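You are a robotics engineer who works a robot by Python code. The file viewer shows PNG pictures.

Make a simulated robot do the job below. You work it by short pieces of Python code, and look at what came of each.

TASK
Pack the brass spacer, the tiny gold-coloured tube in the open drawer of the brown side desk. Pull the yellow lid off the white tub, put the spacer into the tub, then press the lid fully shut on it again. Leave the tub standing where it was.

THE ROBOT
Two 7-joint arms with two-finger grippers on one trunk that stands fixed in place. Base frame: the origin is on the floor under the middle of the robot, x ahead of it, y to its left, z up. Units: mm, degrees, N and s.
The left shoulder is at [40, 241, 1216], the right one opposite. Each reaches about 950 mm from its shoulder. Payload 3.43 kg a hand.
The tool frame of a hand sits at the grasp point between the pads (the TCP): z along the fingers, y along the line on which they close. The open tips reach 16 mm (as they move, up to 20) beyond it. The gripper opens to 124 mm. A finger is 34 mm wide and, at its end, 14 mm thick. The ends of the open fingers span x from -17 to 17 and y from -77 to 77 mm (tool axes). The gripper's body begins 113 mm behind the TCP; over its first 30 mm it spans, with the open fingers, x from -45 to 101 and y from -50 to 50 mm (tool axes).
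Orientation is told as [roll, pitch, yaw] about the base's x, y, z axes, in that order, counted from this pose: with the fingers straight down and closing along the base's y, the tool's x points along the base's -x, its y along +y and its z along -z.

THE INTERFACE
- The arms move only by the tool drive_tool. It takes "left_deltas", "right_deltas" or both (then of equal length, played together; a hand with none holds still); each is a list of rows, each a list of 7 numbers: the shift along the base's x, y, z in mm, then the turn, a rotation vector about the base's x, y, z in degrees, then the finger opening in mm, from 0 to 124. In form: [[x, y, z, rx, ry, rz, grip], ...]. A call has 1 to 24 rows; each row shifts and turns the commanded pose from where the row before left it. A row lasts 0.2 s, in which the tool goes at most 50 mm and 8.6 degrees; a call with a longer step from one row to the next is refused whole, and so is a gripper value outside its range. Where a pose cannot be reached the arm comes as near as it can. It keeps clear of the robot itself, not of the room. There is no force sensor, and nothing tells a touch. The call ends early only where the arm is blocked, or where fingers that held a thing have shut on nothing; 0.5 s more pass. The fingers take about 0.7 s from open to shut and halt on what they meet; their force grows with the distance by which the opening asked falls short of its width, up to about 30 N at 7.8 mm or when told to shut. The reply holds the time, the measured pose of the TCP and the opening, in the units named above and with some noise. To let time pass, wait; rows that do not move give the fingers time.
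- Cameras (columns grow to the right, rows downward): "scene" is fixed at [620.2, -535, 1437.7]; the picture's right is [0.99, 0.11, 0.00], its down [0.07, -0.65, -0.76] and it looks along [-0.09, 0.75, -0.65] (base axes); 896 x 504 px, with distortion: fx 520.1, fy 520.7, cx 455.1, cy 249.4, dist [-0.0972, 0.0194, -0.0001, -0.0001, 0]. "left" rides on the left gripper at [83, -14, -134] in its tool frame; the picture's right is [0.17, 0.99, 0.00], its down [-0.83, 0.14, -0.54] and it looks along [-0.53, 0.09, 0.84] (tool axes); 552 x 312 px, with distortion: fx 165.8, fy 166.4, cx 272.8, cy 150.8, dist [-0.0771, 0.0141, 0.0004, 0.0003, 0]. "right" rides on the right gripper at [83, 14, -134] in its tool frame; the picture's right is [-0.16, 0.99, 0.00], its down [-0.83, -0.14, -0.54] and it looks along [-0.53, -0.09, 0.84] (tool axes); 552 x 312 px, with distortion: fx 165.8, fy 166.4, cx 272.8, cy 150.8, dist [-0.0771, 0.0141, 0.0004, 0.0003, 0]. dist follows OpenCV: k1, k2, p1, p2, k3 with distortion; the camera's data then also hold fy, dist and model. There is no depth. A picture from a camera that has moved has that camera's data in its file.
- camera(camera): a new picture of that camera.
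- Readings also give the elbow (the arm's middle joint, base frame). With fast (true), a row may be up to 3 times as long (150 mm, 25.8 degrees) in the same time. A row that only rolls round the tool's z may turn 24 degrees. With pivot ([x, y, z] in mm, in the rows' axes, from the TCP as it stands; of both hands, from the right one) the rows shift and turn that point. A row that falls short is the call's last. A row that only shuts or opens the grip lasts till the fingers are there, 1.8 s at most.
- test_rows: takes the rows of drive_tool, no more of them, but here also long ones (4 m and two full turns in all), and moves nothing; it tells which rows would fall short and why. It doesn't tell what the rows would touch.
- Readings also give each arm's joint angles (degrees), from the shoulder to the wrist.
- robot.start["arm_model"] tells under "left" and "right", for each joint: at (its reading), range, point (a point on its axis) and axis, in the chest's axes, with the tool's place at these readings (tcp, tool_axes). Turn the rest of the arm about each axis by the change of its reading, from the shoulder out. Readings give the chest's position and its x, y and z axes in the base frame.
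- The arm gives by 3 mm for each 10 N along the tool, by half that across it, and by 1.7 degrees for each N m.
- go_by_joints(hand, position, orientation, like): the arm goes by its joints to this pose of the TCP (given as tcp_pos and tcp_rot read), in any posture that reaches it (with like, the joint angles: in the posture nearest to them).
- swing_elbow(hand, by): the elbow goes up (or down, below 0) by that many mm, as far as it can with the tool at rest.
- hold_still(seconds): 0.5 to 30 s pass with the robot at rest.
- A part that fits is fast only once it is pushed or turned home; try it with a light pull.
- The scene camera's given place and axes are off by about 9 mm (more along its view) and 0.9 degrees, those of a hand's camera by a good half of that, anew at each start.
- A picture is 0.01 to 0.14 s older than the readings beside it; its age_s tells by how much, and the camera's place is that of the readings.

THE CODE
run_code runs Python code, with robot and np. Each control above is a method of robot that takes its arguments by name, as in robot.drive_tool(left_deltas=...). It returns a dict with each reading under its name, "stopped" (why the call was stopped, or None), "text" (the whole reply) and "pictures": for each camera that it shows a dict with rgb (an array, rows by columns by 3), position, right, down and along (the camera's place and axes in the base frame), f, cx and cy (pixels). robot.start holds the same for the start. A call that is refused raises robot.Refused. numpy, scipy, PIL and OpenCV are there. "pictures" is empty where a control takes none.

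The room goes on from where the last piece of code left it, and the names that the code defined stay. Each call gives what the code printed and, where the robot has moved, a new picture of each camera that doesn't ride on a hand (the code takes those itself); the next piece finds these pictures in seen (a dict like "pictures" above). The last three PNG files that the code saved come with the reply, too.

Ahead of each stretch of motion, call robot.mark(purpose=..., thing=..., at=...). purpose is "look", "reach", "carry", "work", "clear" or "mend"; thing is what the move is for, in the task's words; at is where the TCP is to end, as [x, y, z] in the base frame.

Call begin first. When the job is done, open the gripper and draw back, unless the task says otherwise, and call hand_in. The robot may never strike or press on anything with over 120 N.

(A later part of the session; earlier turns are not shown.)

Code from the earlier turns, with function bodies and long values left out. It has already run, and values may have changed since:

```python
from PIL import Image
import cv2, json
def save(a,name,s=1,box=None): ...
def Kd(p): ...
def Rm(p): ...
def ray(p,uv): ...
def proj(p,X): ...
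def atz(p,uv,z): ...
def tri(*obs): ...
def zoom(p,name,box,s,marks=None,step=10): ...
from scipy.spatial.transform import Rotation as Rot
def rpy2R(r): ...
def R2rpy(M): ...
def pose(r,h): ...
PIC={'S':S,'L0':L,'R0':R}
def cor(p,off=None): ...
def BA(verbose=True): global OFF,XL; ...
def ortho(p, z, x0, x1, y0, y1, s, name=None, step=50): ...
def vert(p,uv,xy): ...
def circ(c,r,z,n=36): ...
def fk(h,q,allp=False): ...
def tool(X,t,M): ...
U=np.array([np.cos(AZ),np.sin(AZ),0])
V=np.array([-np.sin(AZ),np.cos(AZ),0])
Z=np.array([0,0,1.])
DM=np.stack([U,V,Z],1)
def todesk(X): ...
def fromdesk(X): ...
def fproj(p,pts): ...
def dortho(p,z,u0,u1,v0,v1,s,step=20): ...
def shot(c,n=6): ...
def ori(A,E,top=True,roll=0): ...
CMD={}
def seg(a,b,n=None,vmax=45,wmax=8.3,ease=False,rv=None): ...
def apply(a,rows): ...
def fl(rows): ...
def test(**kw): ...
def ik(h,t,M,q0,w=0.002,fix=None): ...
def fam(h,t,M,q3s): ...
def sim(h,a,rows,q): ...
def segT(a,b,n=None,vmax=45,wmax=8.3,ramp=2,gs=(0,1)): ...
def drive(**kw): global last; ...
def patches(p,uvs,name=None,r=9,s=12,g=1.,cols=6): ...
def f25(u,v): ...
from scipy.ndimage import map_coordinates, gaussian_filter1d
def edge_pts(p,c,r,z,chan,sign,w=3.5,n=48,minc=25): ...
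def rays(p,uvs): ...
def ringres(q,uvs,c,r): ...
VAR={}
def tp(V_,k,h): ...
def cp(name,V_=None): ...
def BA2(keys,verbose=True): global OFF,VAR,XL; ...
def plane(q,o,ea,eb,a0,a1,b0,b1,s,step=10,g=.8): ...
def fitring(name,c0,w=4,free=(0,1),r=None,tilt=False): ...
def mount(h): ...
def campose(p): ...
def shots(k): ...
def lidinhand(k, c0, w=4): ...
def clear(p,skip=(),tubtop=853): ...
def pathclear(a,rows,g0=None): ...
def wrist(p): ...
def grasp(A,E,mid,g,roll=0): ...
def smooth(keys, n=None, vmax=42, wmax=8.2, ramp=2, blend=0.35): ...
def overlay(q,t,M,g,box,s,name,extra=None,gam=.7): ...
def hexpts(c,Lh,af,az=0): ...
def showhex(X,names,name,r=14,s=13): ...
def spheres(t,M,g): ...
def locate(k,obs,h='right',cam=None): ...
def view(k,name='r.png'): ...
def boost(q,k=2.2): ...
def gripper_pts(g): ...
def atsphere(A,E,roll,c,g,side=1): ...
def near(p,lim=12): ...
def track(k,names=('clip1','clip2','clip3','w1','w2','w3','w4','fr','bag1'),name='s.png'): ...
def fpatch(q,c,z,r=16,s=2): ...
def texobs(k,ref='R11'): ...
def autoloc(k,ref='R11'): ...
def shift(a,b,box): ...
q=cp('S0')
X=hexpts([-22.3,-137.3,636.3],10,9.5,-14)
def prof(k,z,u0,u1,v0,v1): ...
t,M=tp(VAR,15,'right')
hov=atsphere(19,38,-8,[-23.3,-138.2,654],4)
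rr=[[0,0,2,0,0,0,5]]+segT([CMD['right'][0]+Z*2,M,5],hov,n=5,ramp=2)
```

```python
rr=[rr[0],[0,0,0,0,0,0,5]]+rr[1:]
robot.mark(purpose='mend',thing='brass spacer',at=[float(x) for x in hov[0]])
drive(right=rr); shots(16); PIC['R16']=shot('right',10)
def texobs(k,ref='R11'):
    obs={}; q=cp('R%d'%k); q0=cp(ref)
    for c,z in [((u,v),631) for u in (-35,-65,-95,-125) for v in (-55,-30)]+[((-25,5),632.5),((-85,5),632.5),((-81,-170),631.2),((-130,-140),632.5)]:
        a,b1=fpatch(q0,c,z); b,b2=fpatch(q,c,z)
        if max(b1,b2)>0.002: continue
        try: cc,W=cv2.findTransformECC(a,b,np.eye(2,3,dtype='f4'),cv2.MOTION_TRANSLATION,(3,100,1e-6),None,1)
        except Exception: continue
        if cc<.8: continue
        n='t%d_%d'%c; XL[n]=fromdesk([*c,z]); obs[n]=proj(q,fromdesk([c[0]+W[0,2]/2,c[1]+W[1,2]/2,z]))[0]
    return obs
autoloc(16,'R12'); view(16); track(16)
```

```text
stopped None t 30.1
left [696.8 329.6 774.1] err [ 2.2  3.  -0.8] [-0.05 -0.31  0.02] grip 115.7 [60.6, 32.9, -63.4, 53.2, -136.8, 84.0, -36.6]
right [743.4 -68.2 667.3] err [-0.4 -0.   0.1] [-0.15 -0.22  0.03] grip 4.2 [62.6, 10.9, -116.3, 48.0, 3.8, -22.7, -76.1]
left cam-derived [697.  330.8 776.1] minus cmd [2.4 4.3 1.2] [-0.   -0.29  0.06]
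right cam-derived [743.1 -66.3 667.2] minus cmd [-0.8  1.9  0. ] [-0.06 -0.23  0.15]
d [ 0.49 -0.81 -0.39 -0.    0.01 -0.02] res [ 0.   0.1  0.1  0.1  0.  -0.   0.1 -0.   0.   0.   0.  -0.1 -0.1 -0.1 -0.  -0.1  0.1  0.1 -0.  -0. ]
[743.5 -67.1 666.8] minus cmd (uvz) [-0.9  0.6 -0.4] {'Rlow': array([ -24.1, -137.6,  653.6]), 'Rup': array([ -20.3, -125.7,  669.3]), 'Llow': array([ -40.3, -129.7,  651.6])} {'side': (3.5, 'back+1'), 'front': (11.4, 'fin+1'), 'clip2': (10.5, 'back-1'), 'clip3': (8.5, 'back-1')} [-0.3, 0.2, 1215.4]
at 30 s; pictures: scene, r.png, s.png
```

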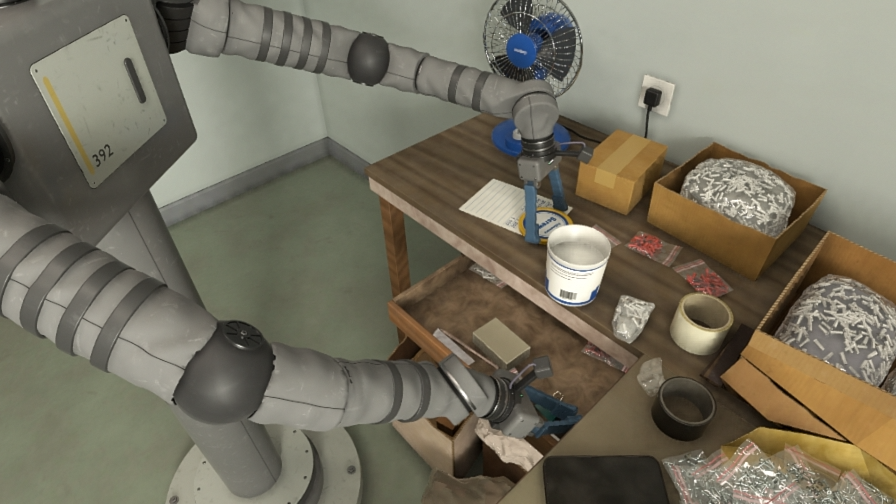

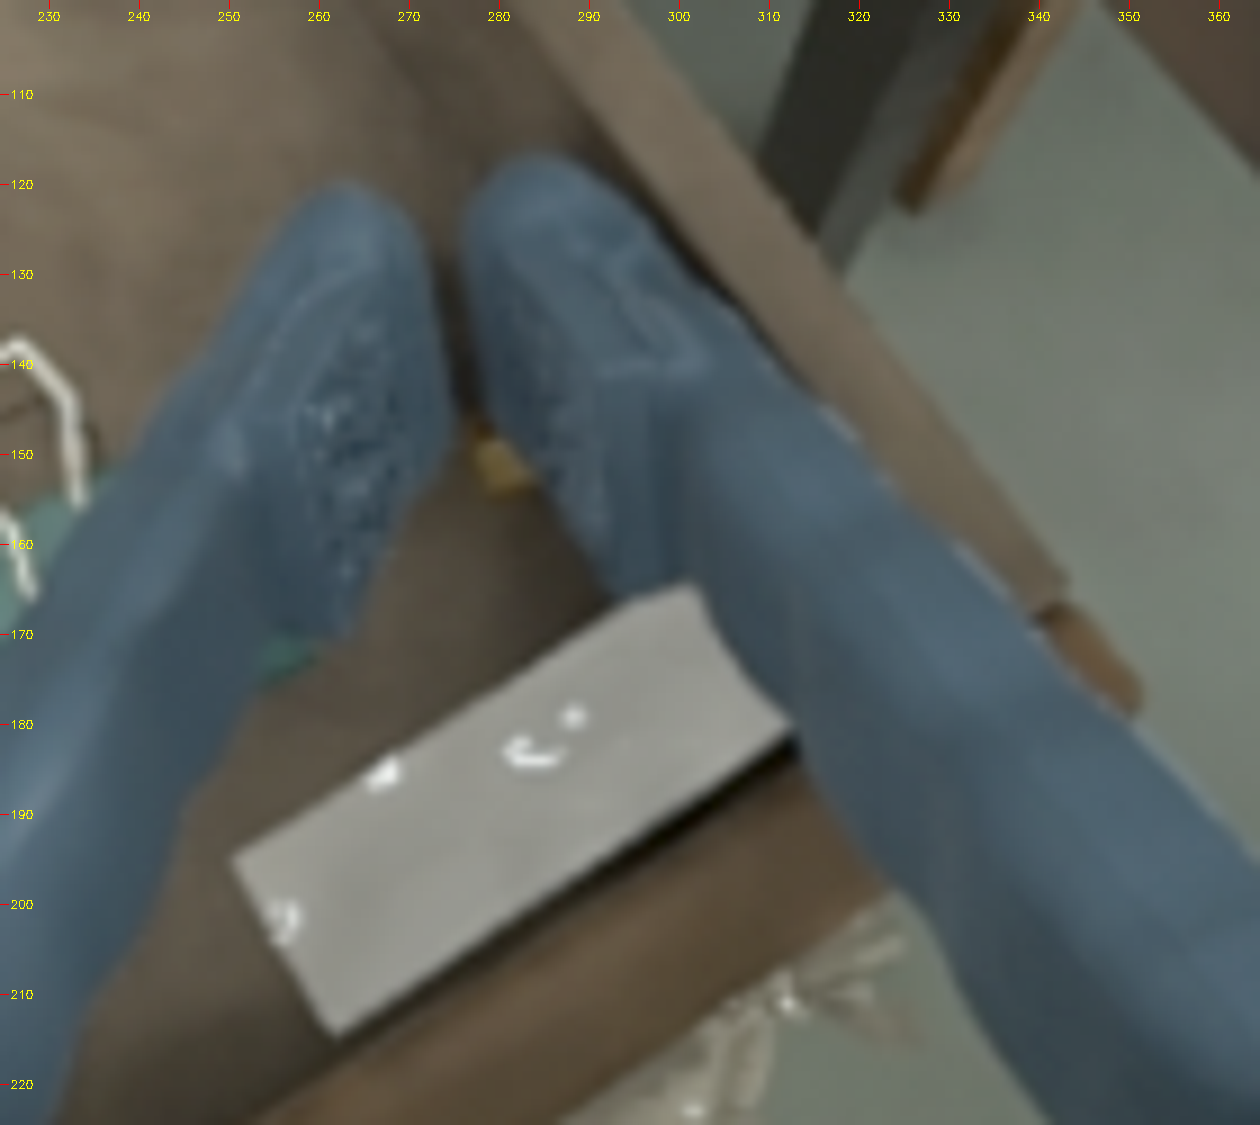

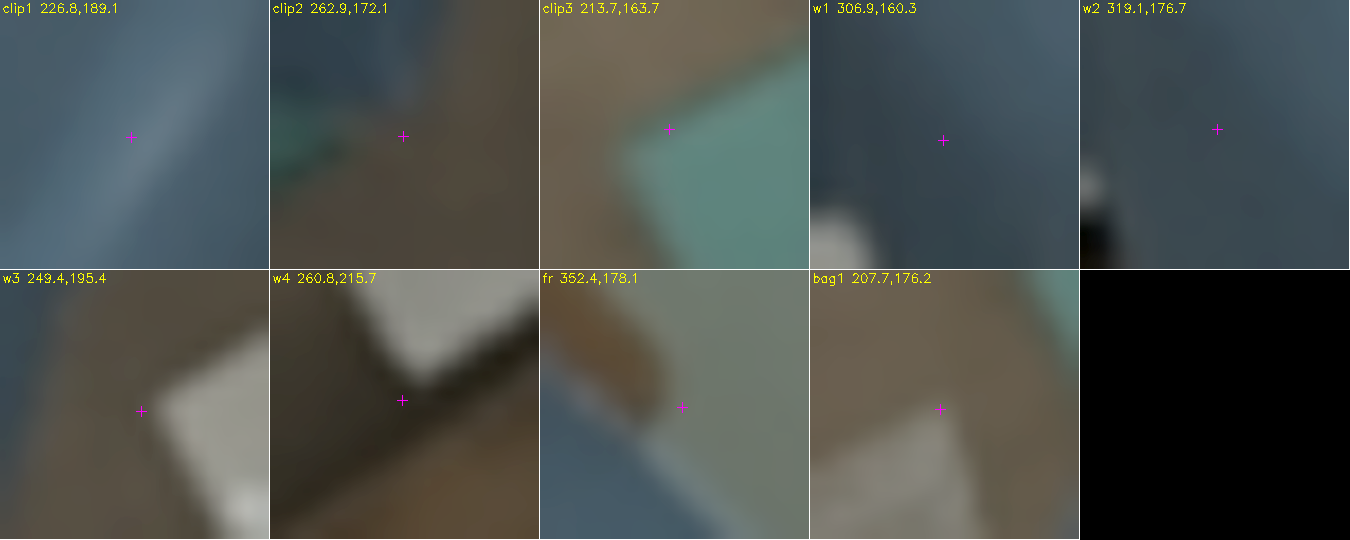

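```python
Image.fromarray(np.hstack([dortho(boost(cp('R16'),2),z,-50,-5,-165,-115,12,5) for z in (636.3,641.3)])).save('l.png')
showhex(hexpts([-22.3,-137.4,636.3],10,9.5,-14),['R16','R15'],'r.png',r=14,s=14)
```

```text
at 30 s; pictures: l.png, r.png
```

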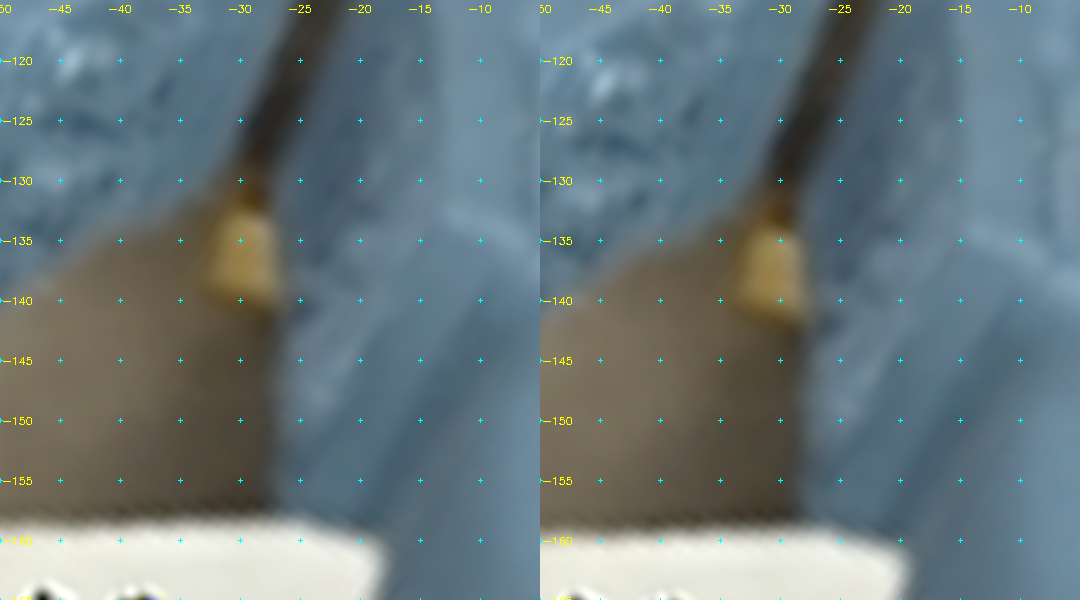

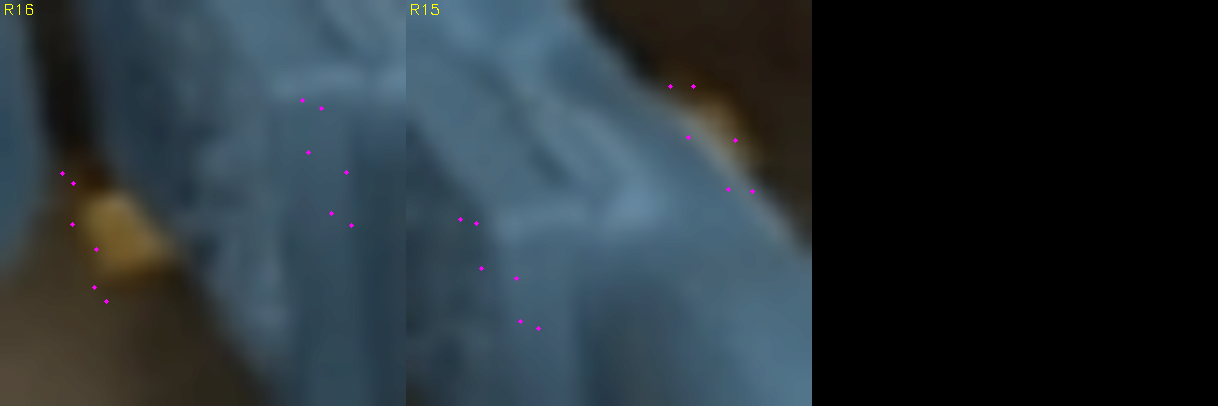

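```python
t,M=tp(VAR,16,'right'); CMD['right']=[t,M,5]
dh=U*2.8-V*1.0; dz=-Z*7.2
robot.mark(purpose='mend',thing='brass spacer',at=[float(x) for x in t+dh+dz])
drive(right=[[*(dh*a+dz*b),0,0,0,5] for a,b in [(.55,.25),(.45,.3),(0,.28),(0,.17)]]); shots(17); PIC['R17']=shot('right',10)
autoloc(17,'R16')
Image.fromarray(np.hstack([dortho(boost(cp(n),2),636.3,-50,-5,-165,-115,12,5) for n in ('R16','R17')])).save('l.png')
```

```text
stopped None t 31.2
left [696.6 329.7 774.3] err [ 2.   3.1 -0.6] [-0.05 -0.31  0.02] grip 115.7 [60.6, 32.9, -63.4, 53.2, -136.8, 84.0, -36.6]
right [743.8 -69.5 662.4] err [-1.2  0.2  2.8] [-0.04  0.03  0.08] grip 3.6 [61.6, 10.5, -115.6, 46.0, 2.0, -21.2, -75.8]
left cam-derived [696.9 330.9 776.3] minus cmd [2.4 4.4 1.4] [-0.   -0.31  0.06]
right cam-derived [743.8 -69.6 661.3] minus cmd [-1.3  0.1  1.7] [ 0.04 -0.19  0.13]
d [ 1.16  0.14  0.77  0.   -0.01  0.  ] res [-0.  -0.2  0.1 -0.1  0.  -0.1  0.  -0.   0.  -0.   0.   0.   0.   0.  -0.   0.1 -0.2 -0.1  0.1  0.1]
[745.  -69.5 662. ] minus cmd (uvz) [-0.2  0.1  2.4] {'Rlow': array([ -21.7, -138.3,  648.9]), 'Rup': array([ -18. , -126.5,  664.6]), 'Llow': array([ -37.5, -130.7,  646.9])} {'floor': (8.9, 'tip-1'), 'side': (1.3, 'back+1'), 'front': (7.0, 'fin+1'), 'clip2': (9.4, 'fin-1'), 'clip3': (8.7, 'fin-1')} [-0.5, 0.3, 1215.4]
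at 31 s; pictures: scene, l.png
```

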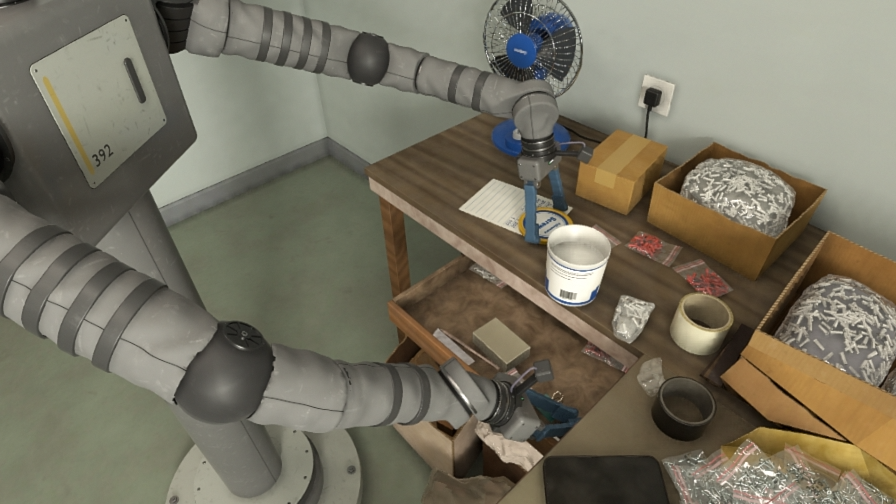

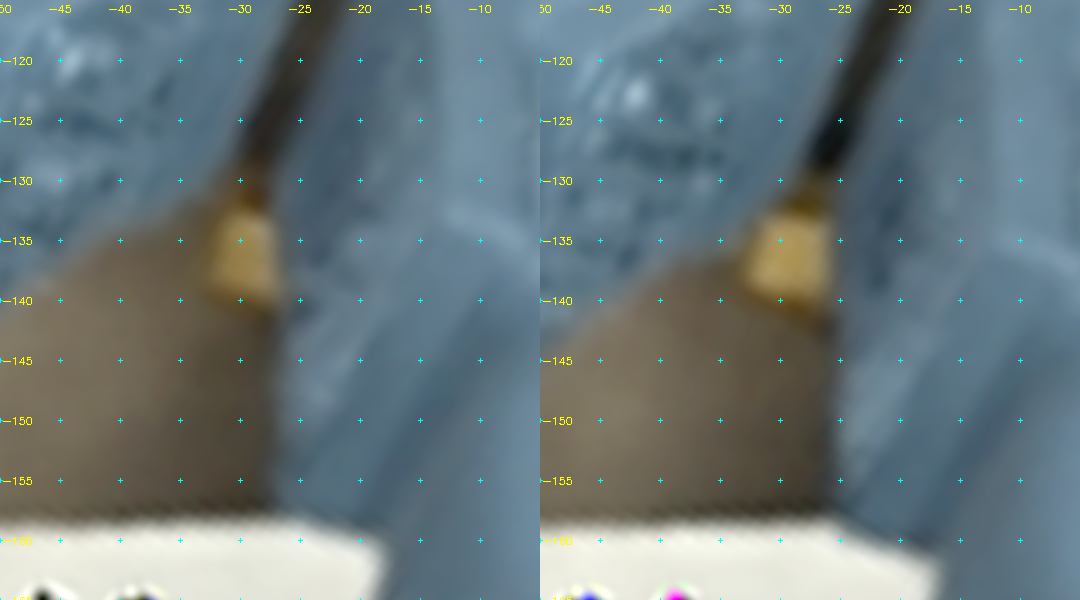

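```python
def dragrows(d,yaw,w):
    t0,M0,g=CMD['right']; s=gripper_pts(3.6)['tip+1'][0,:3]; c=t0+M0@s; rows=[]; prev=t0
    for a,b in zip(np.cumsum(w),w):
        Mi=Rot.from_rotvec([0,0,yaw*a],degrees=True).as_matrix()@M0; ti=c+d*a-Mi@s; rows.append([*(ti-prev),0,0,yaw*b,g]); prev=ti
    return rows
rows=dragrows(-U*7+V*2,7,[.2,.3,.3,.2])
robot.mark(purpose='mend',thing='brass spacer',at=[float(x) for x in apply(CMD['right'],rows)[0]])
drive(right=rows); shots(18); PIC['R18']=shot('right',10)
autoloc(18,'R16')
Image.fromarray(np.hstack([dortho(boost(cp(n),2),636.3,-50,-5,-165,-115,10,5) for n in ('R17','R18','S18')])).save('l.png')
```

```text
stopped None t 32.4
left [696.6 329.7 774.3] err [ 2.   3.1 -0.6] [-0.05 -0.31  0.02] grip 115.7 [60.5, 33.0, -63.4, 53.2, -136.8, 84.0, -36.6]
right [740.2 -65.4 661.9] err [ 0.2 -1.   2.3] [ 0.08 -0.13 -0.12] grip 4.4 [60.8, 12.0, -113.1, 45.1, -7.7, -13.1, -77.3]
left cam-derived [696.8 330.9 776.2] minus cmd [2.3 4.4 1.3] [-0.   -0.31  0.07]
right cam-derived [741.7 -64.9 662.1] minus cmd [ 1.7 -0.5  2.5] [ 0.06 -0.3  -0.08]
d [ 0.07 -0.97 -0.3  -0.01 -0.    0.01] res [-0.1 -0.1  0.1 -0.   0.1 -0.   0.1 -0.   0.1 -0.   0.   0.1 -0.   0.1 -0.   0.1 -0.  -0.1 -0.1  0. ]
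[741.7 -65.9 661.7] minus cmd (uvz) [2.3 0.  2.2] {'Rlow': array([ -25.8, -136.5,  648.6]), 'Rup': array([ -23.5, -124.3,  664.3]), 'Llow': array([ -43.1, -130.5,  646.5])} {'floor': (8.5, 'tip-1'), 'side': (6.8, 'fin+1'), 'front': (8.0, 'fin+1'), 'clip1': (8.0, 'back-1'), 'clip2': (5.0, 'back-1'), 'clip3': (5.6, 'back-1')} [-0.5, 0.2, 1215.4]
at 33 s; pictures: scene, l.png
```

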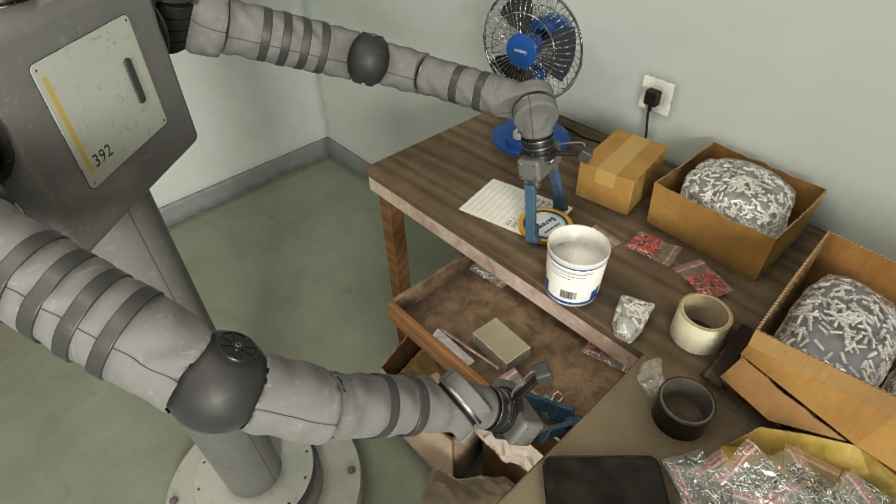

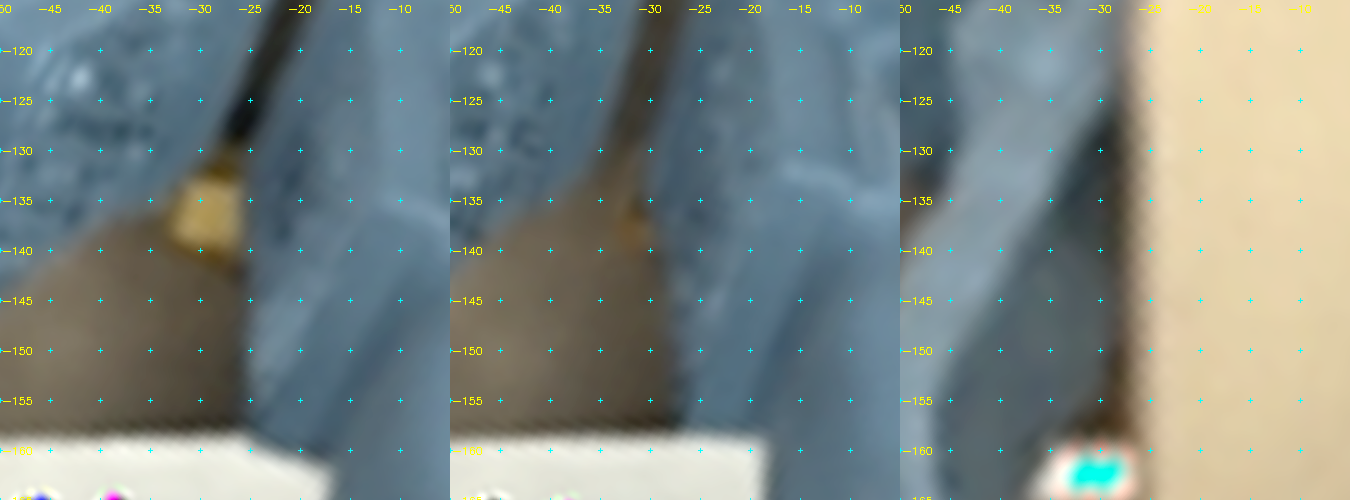

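```python
def spclear(p,C,th,zc=636.4,r=5.3):
    t,M,g=p; a=np.array([np.cos(np.radians(th)),np.sin(np.radians(th)),0]); out={}
    for k,x in gripper_pts(g).items():
        if k in ('body','cam'): continue
        if k[:3]=='tip': x=np.linspace(x[0],x[-1],21)
        D=todesk(x[:,:3]@M.T+t)-[*C,zc]; s=D@a; rad=np.linalg.norm(D-np.outer(s,a),axis=1)
        d=np.hypot(np.maximum(np.abs(s)-10,0),np.maximum(rad-r,0))-x[:,3]; i=d.argmin(); out[k]=(round(float(d[i]),1),round(float(s[i]),1))
    return {k:v for k,v in out.items() if v[0]<6}
for A,E,ro in [(20,46,4),(20,50,4),(15,48,4),(10,46,4)]:
    a=atsphere(A,E,ro,[-26.5,-123,640],0); b=atsphere(A,E,ro,[-34.5,-140.5,640],0)
    print(A,E,ro,wrist(a).round(),'\n   ',near(a,10),spclear(a,[-22.3,-137],-14),'\n   ',near(b,10),spclear(b,[-20.6,-144.4],40))
```

```text
20 46 4 688.0 
    {'floor': (2.0, 'tip+1'), 'side': (1.5, 'back+1'), 'clip3': (4.2, 'fin-1'), 'wire': (6.7, 'fin-1')} {'tip+1': (0.8, -7.5), 'back+1': (0.9, -1.8), 'fin+1': (2.1, 0.4)} 
    {'floor': (2.0, 'tip+1'), 'side': (9.5, 'back+1'), 'front': (1.3, 'fin+1'), 'clip0': (7.2, 'tip-1'), 'clip1': (2.7, 'back-1'), 'clip2': (0.4, 'back-1'), 'clip3': (4.2, 'back-1')} {'tip+1': (0.2, -8.1), 'back+1': (-1.8, -8.7), 'fin+1': (0.8, -9.7)}
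20 50 4 693.0 
    {'floor': (2.0, 'tip+1'), 'side': (1.1, 'back+1'), 'clip3': (4.7, 'fin-1'), 'wire': (7.2, 'fin-1')} {'tip+1': (0.8, -7.5), 'back+1': (1.0, -1.8), 'fin+1': (2.6, 0.5)} 
    {'floor': (2.0, 'tip+1'), 'side': (9.1, 'back+1'), 'front': (4.5, 'fin+1'), 'clip0': (7.2, 'tip-1'), 'clip1': (2.8, 'back-1'), 'clip2': (0.5, 'back-1'), 'clip3': (4.2, 'back-1')} {'tip+1': (0.2, -8.1), 'back+1': (-1.7, -8.7), 'fin+1': (1.2, -9.4)}
15 48 4 690.0 
    {'floor': (2.0, 'tip+1'), 'side': (0.4, 'back+1'), 'clip3': (5.1, 'fin-1'), 'wire': (6.3, 'fin-1')} {'tip+1': (0.8, -7.5), 'back+1': (0.5, -2.2), 'fin+1': (2.0, -0.2)} 
    {'floor': (2.0, 'tip+1'), 'side': (8.4, 'back+1'), 'front': (2.9, 'fin+1'), 'clip0': (8.2, 'tip-1'), 'clip1': (3.7, 'back-1'), 'clip2': (1.3, 'back-1'), 'clip3': (2.9, 'fin-1')} {'tip+1': (0.2, -8.1), 'back+1': (-1.7, -9.4), 'fin+1': (1.1, -10.5)}
10 46 4 688.0 
    {'floor': (2.0, 'tip+1'), 'side': (-0.2, 'back+1'), 'clip3': (5.5, 'fin-1'), 'wire': (5.7, 'fin-1')} {'tip+1': (0.8, -7.5), 'back+1': (0.1, -2.7), 'fin+1': (1.5, -1.0)} 
    {'floor': (2.0, 'tip+1'), 'side': (7.8, 'back+1'), 'front': (1.7, 'fin+1'), 'clip0': (9.3, 'tip-1'), 'clip1': (5.0, 'back-1'), 'clip2': (2.2, 'back-1'), 'clip3': (1.3, 'fin-1')} {'tip+1': (0.2, -8.1), 'back+1': (-1.7, -10.0), 'fin+1': (1.3, -11.6)}
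at 33 s; pictures: none, as the robot has not moved
```

```python
t,M=tp(VAR,18,'right'); c0=[CMD['right'][0],CMD['right'][1],5]
k1=[c0[0]+U*1.2+Z*3,c0[1],5]; k2=[c0[0]+U*.5+Z*9,c0[1],0]
k3=atsphere(18,49,4,[-28,-120.5,654],0); k4=atsphere(18,49,4,[-28,-120.5,643.5],0)
rr=seg(c0,k1,n=1)+seg(k1,k2,n=1)+segT(k2,k3,n=4,ramp=1)+segT(k3,k4,n=3,ramp=1)
print({k:v for k,v in pathclear(c0,rr).items() if v[0]<10}); print([spclear(apply(c0,rr[:i+1]),[-22.3,-137],-14) for i in range(len(rr))])
r=test(right=rr+seg(k4,atsphere(18,49,4,[-26.5,-123,640],0),n=1))
if 'every row' in r['text']:
    robot.mark(purpose='mend',thing='brass spacer',at=[float(x) for x in k4[0]])
    drive(right=rr); shots(19); PIC['R19']=shot('right',10)
    autoloc(19,'R12')
    Image.fromarray(np.hstack([dortho(boost(cp(n),2),636.3,-65,-5,-170,-110,11,5) for n in ('R19','S19')])).save('l.png'); view(19)
```

```text
{'floor': (5.5, 'tip+1', 9), 'side': (2.3, 'back+1', 6), 'front': (7.2, 'fin+1', 1), 'clip1': (5.7, 'back-1', 1), 'clip2': (2.5, 'back-1', 1), 'clip3': (4.0, 'back-1', 1), 'wire': (7.2, 'fin-1', 9)}
[{'tip+1': (0.7, -4.3), 'back+1': (3.3, 1.6)}, {}, {}, {}, {}, {}, {}, {'tip+1': (5.3, -9.5)}, {'tip+1': (4.0, -9.5), 'back+1': (4.5, -4.0)}]
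every row is in reach
stopped None t 34.9
left [696.8 329.6 774.1] err [ 2.2  3.  -0.8] [-0.05 -0.31  0.02] grip 115.7 [60.6, 33.0, -63.4, 53.2, -136.8, 84.0, -36.6]
right [756.2 -54.7 658.2] err [-0.9 -0.7  0.4] [0.03 0.29 0.08] grip 0.2 [68.5, -2.5, -142.2, 31.1, 80.2, -11.0, -116.0]
left cam-derived [697.  330.8 776.1] minus cmd [2.4 4.3 1.2] [-0.   -0.29  0.05]
right cam-derived [756.8 -53.1 657.1] minus cmd [-0.3  0.9 -0.6] [-0.05  0.13  0.04]
d [ 1.1  -0.59  0.79  0.01 -0.01  0.03] res [ 0.  -0.   0.  -0.   0.1 -0.1  0.  -0.   0.   0.  -0.  -0.1 -0.1  0.  -0.1  0.  -0.2  0.1 -0.1  0.1  0.3 -0.1]
[757.9 -53.6 657.9] minus cmd (uvz) [0.4 0.8 0.2] {'Rlow': array([ -27.6, -119.8,  643.6]), 'Rup': array([ -18.4, -107.7,  656.7]), 'Llow': array([ -39.2, -111.7,  644.3])} {'floor': (5.6, 'tip+1'), 'side': (1.9, 'back+1'), 'clip3': (6.9, 'fin-1'), 'wire': (7.6, 'fin-1')} [-0.3, 0.2, 1215.4]
at 35 s; pictures: scene, l.png, r.png
```

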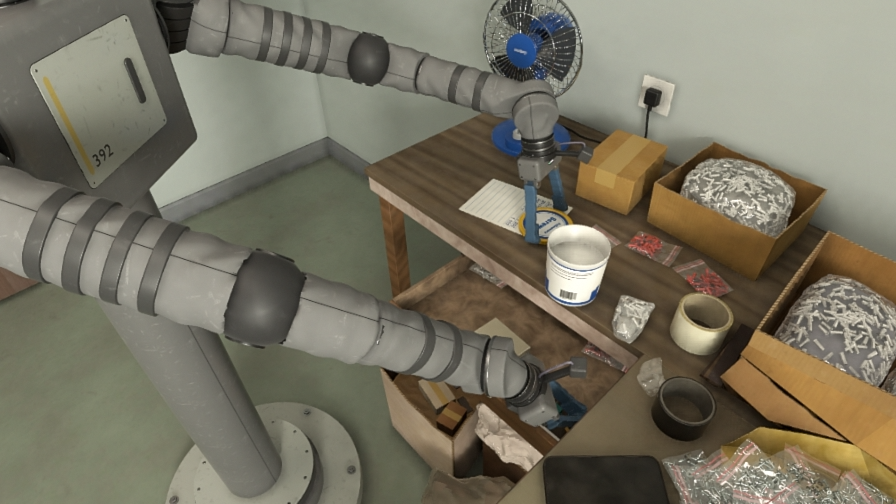

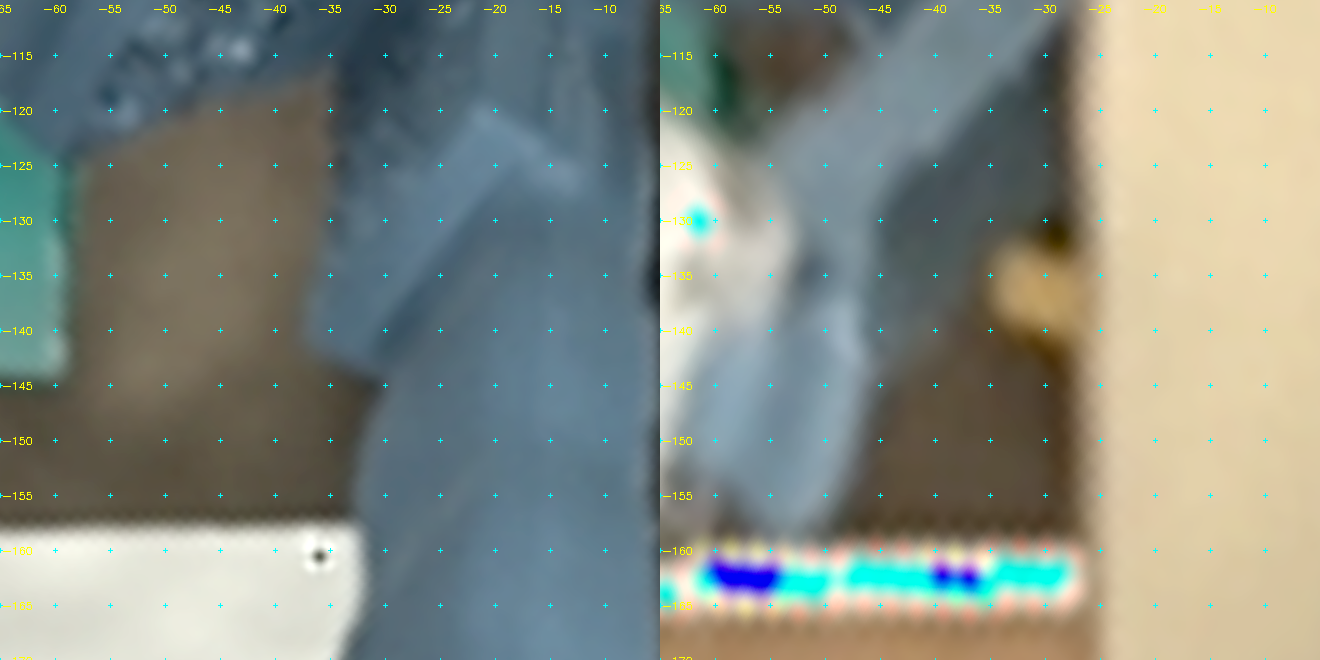

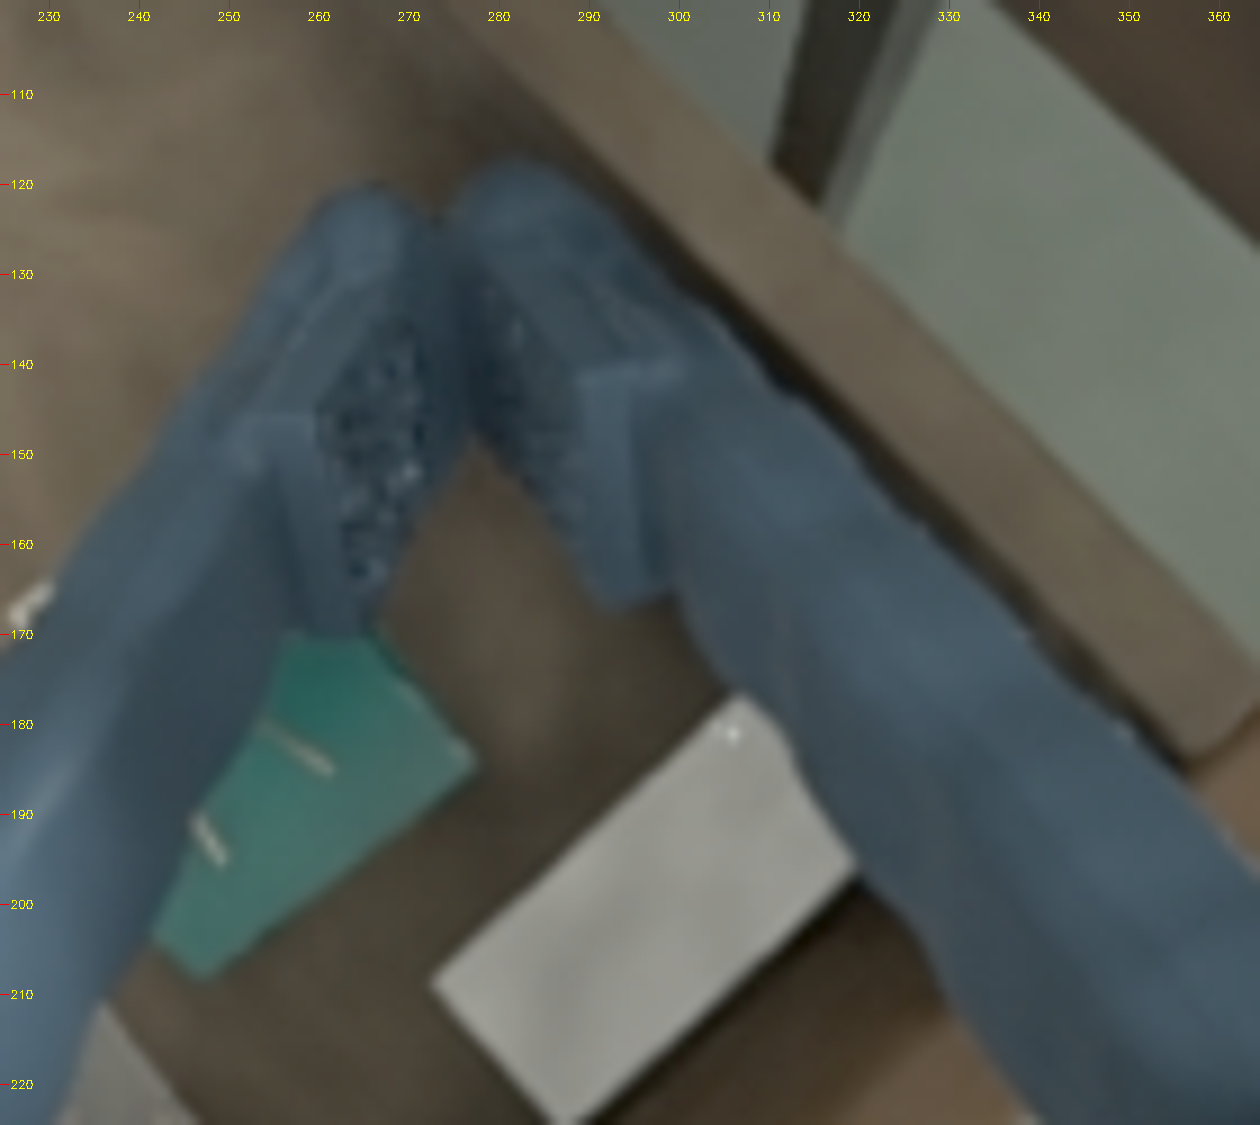

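```python
t,M=tp(VAR,19,'right'); CMD['right']=[t,M,0]
pts=np.array([[-27.6,-119.8,643.6],[-26.8,-122.5,641.2],[-26.6,-125.8,640.2],[-28.3,-128,640.2],[-30,-130.2,640.2],[-31.3,-132.4,640.2],[-32.2,-134.2,640.2]])
rr=[[*(DM@d),0,0,0,0] for d in np.diff(pts,axis=0)]
r=test(right=rr)
if 'every row' in r['text']:
    robot.mark(purpose='mend',thing='brass spacer',at=[float(x) for x in apply(CMD['right'],rr)[0]])
    drive(right=rr); shots(20); PIC['R20']=shot('right',10); PIC['S20']=shot('scene',8)
    autoloc(20,'R19')
    Image.fromarray(np.hstack([dortho(boost(cp(n),2),636.3,-65,-5,-170,-110,11,5) for n in ('R20','S20')])).save('l.png')
    print('paper edge',prof(19,631.2,-38,-30,-164,-152),prof(20,631.2,-38,-30,-164,-152))
```

```text
every row is in reach
stopped None t 36.5
left [696.7 329.7 774.1] err [ 2.1  3.1 -0.8] [-0.05 -0.31  0.02] grip 115.7 [60.6, 33.0, -63.4, 53.2, -136.8, 84.0, -36.6]
right [745.9 -62.2 654.4] err [ 0.8 -0.5 -0.1] [0.07 0.17 0.01] grip 0.2 [66.9, 3.9, -126.6, 38.7, 57.1, -17.5, -105.4]
left cam-derived [697.  330.9 776. ] minus cmd [2.4 4.4 1.1] [-0.01 -0.29  0.06]
right cam-derived [745.5 -61.1 654.7] minus cmd [0.4 0.6 0.2] [ 0.09 -0.03 -0.02]
d [ 0.33 -1.33 -0.24 -0.01  0.01 -0.02] res [-0.1 -0.1  0.  -0.  -0.1 -0.   0.  -0.  -0.  -0.1 -0.   0.   0.  -0.  -0.   0.   0.3 -0.   0.   0.1  0.   0.1]
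[745.8 -62.4 654.4] minus cmd (uvz) [ 1.  -0.1 -0.1] {'Rlow': array([ -31.2, -134.3,  640.2]), 'Rup': array([ -22. , -122.2,  653.2]), 'Llow': array([ -42.8, -126.1,  640.8])} {'floor': (2.2, 'tip+1'), 'side': (5.4, 'back+1'), 'front': (8.3, 'fin+1'), 'clip1': (8.6, 'back-1'), 'clip2': (3.9, 'back-1'), 'clip3': (1.0, 'fin-1'), 'wire': (10.6, 'fin-1')} [-0.3, 0.3, 1215.4]
paper edge -157.4 -157.3
at 36 s; pictures: scene, l.png
```

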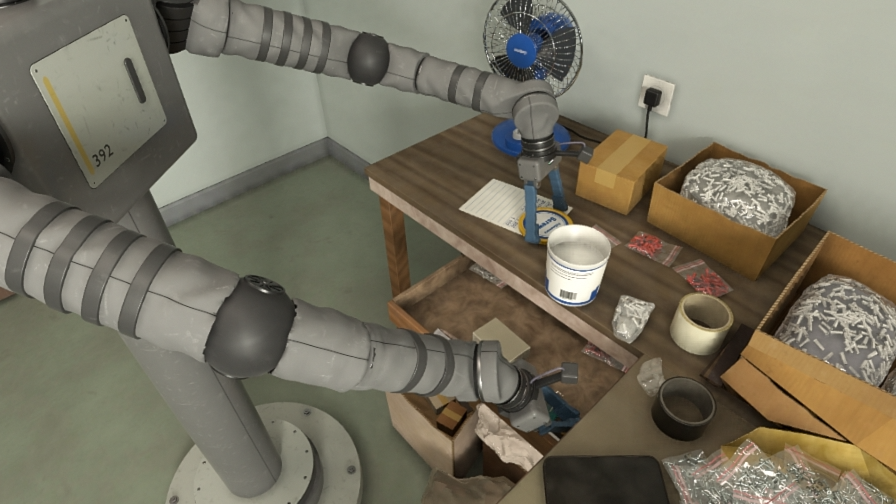

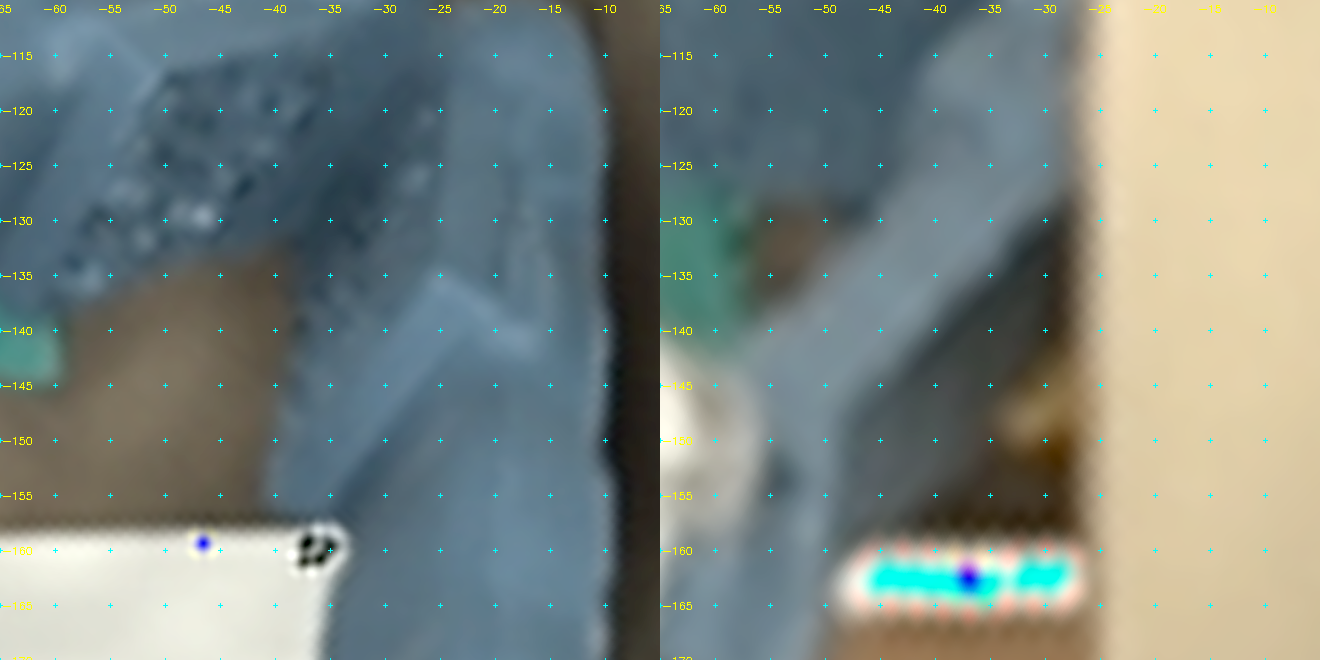

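```python
PIC['S20']=shot('scene',16)
q=cp('S20'); X=hexpts([-21.5,-143+1.6,636.3],10,9.5,30)
a=np.clip(q['rgb']*3.,0,255).astype('u1'); zoom(a,'s.png',(548,420,578,446),24,proj(q,X),step=5)
a=np.clip(PIC['S19']['rgb']*3.,0,255).astype('u1'); zoom(a,'r.png',(548,420,578,446),24,proj(q,hexpts([-22.8,-139.7+1.6,636.3],10,9.5,-13)),step=5)
```

```text
at 36 s; pictures: s.png, r.png
```

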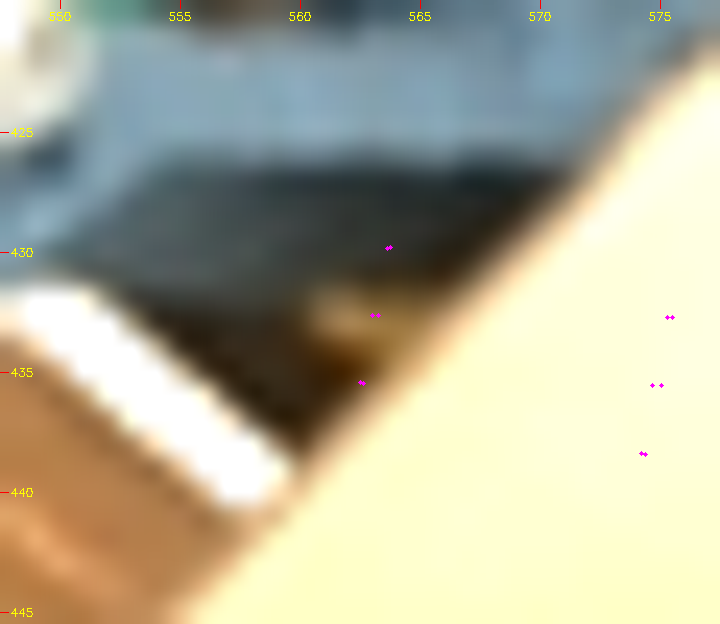

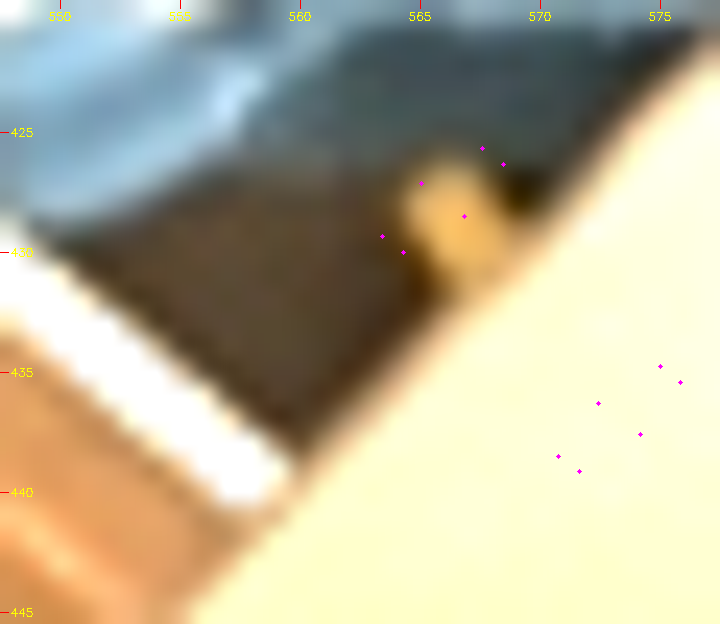

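```python
def grasp(A,E,mid,g,roll=0):
    M=ori(A,E,True,roll); s=gripper_pts(g)['tip+1'][0,:3]*[1,0,1]
    return [fromdesk(mid)-M@s,M,g]
t,M=tp(VAR,20,'right'); CMD['right']=c0=[t,M,0]
k1=[t+V*1.5-U*1.5+Z*4,M,0]; k2=[t+V*1.5-U*3+Z*16,M,0]
k3=grasp(-10,47,[-42,-156,660],22)
rr=seg(c0,k1,n=1)+seg(k1,k2,n=1)+segT(k2,k3,n=5,ramp=1,gs=(.3,.31))
print({k:v for k,v in pathclear(c0,rr).items() if v[0]<10}); print([spclear(apply(c0,rr[:i+1]),[-23,-147],20) for i in range(len(rr))])
r=test(right=rr)
if 'every row' in r['text'] and pathclear(c0,rr)['front'][0]>2.5:
    robot.mark(purpose='mend',thing='brass spacer',at=[float(x) for x in k3[0]])
    drive(right=rr); shots(21); PIC['R21']=shot('right',10)
    autoloc(21,'R11')
    Image.fromarray(np.hstack([dortho(boost(cp(n),2),636.3,-65,-5,-175,-115,11,5) for n in ('R21','S21')])).save('l.png'); view(21)
```

```text
{'floor': (3.5, 'tip+1', 1), 'side': (0.3, 'back+1', 4), 'front': (-2.9, 'fin+1', 7), 'clip1': (8.8, 'tip-1', 1), 'clip2': (3.8, 'back-1', 1), 'clip3': (1.6, 'fin-1', 1), 'wire': (5.8, 'back-1', 4)}
[{'back+1': (4.8, -2.5)}, {}, {}, {}, {}, {}, {}]
every row is in reach
at 36 s; pictures: scene
```

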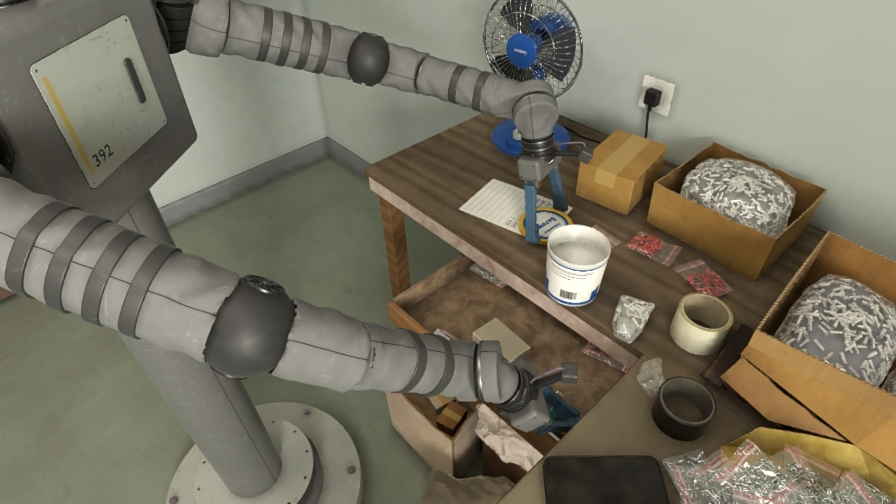

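```python
pts=np.array([[0,0,0],[-1,1.5,5],[-3,1.5,13],[-10,-1,17],[-17,-4,18],[-20,-5,18.]])
rr=[[*(DM@d),0,0,0,0] for d in np.diff(pts,axis=0)]
pc=pathclear(c0,rr); print({k:v for k,v in pc.items() if v[0]<10})
r=test(right=rr)
if 'every row' in r['text'] and min(v[0] for v in pc.values())>.8:
    robot.mark(purpose='mend',thing='brass spacer',at=[float(x) for x in apply(c0,rr)[0]])
    drive(right=rr); shots(21); PIC['R21']=shot('right',10); PIC['S21']=shot('scene',10)
    autoloc(21,'R19')
    Image.fromarray(np.hstack([dortho(boost(cp(n),2),636.3,-65,-5,-175,-115,11,5) for n in ('R21','S21')])).save('l.png')
```

```text
{'floor': (3.8, 'tip+1', 1), 'side': (5.9, 'back+1', 1), 'front': (9.8, 'fin+1', 1), 'clip1': (9.0, 'tip-1', 1), 'clip2': (4.1, 'back-1', 1), 'clip3': (1.9, 'fin-1', 1), 'wire': (6.1, 'tip-1', 5)}
every row is in reach
stopped None t 37.9
left [696.7 329.6 774.1] err [ 2.1  3.  -0.8] [-0.05 -0.31  0.02] grip 115.7 [60.6, 33.0, -63.4, 53.2, -136.8, 84.0, -36.6]
right [727.2 -53.  672.8] err [-0.1  0.3  0.4] [-0.01  0.19  0.05] grip 0.2 [67.7, 9.6, -117.8, 51.6, 45.4, -27.5, -96.1]
left cam-derived [697.  330.8 776.1] minus cmd [2.4 4.3 1.2] [-0.   -0.29  0.06]
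right cam-derived [725.9 -51.9 673.3] minus cmd [-1.4  1.4  0.8] [-0.01 -0.   -0.  ]
d [ 1.12 -1.33 -0.32 -0.01 -0.   -0.02] res [-0.1 -0.  -0.  -0.  -0.1  0.  -0.  -0.1  0.  -0.1 -0.   0.   0.1 -0.  -0.   0.   0.2 -0.   0.1 -0.   0.  -0. ]
[727.  -53.3 673. ] minus cmd (uvz) [-0.3 -0.1  0.5] {'Rlow': array([ -51.4, -139.4,  658.7]), 'Rup': array([ -42.3, -127.3,  671.7]), 'Llow': array([ -63.1, -131.3,  659.3])} {'clip2': (10.8, 'tip-1'), 'clip3': (8.6, 'tip-1'), 'wire': (6.3, 'tip-1')} [-0.3, 0.2, 1215.4]
at 38 s; pictures: scene, l.png
```

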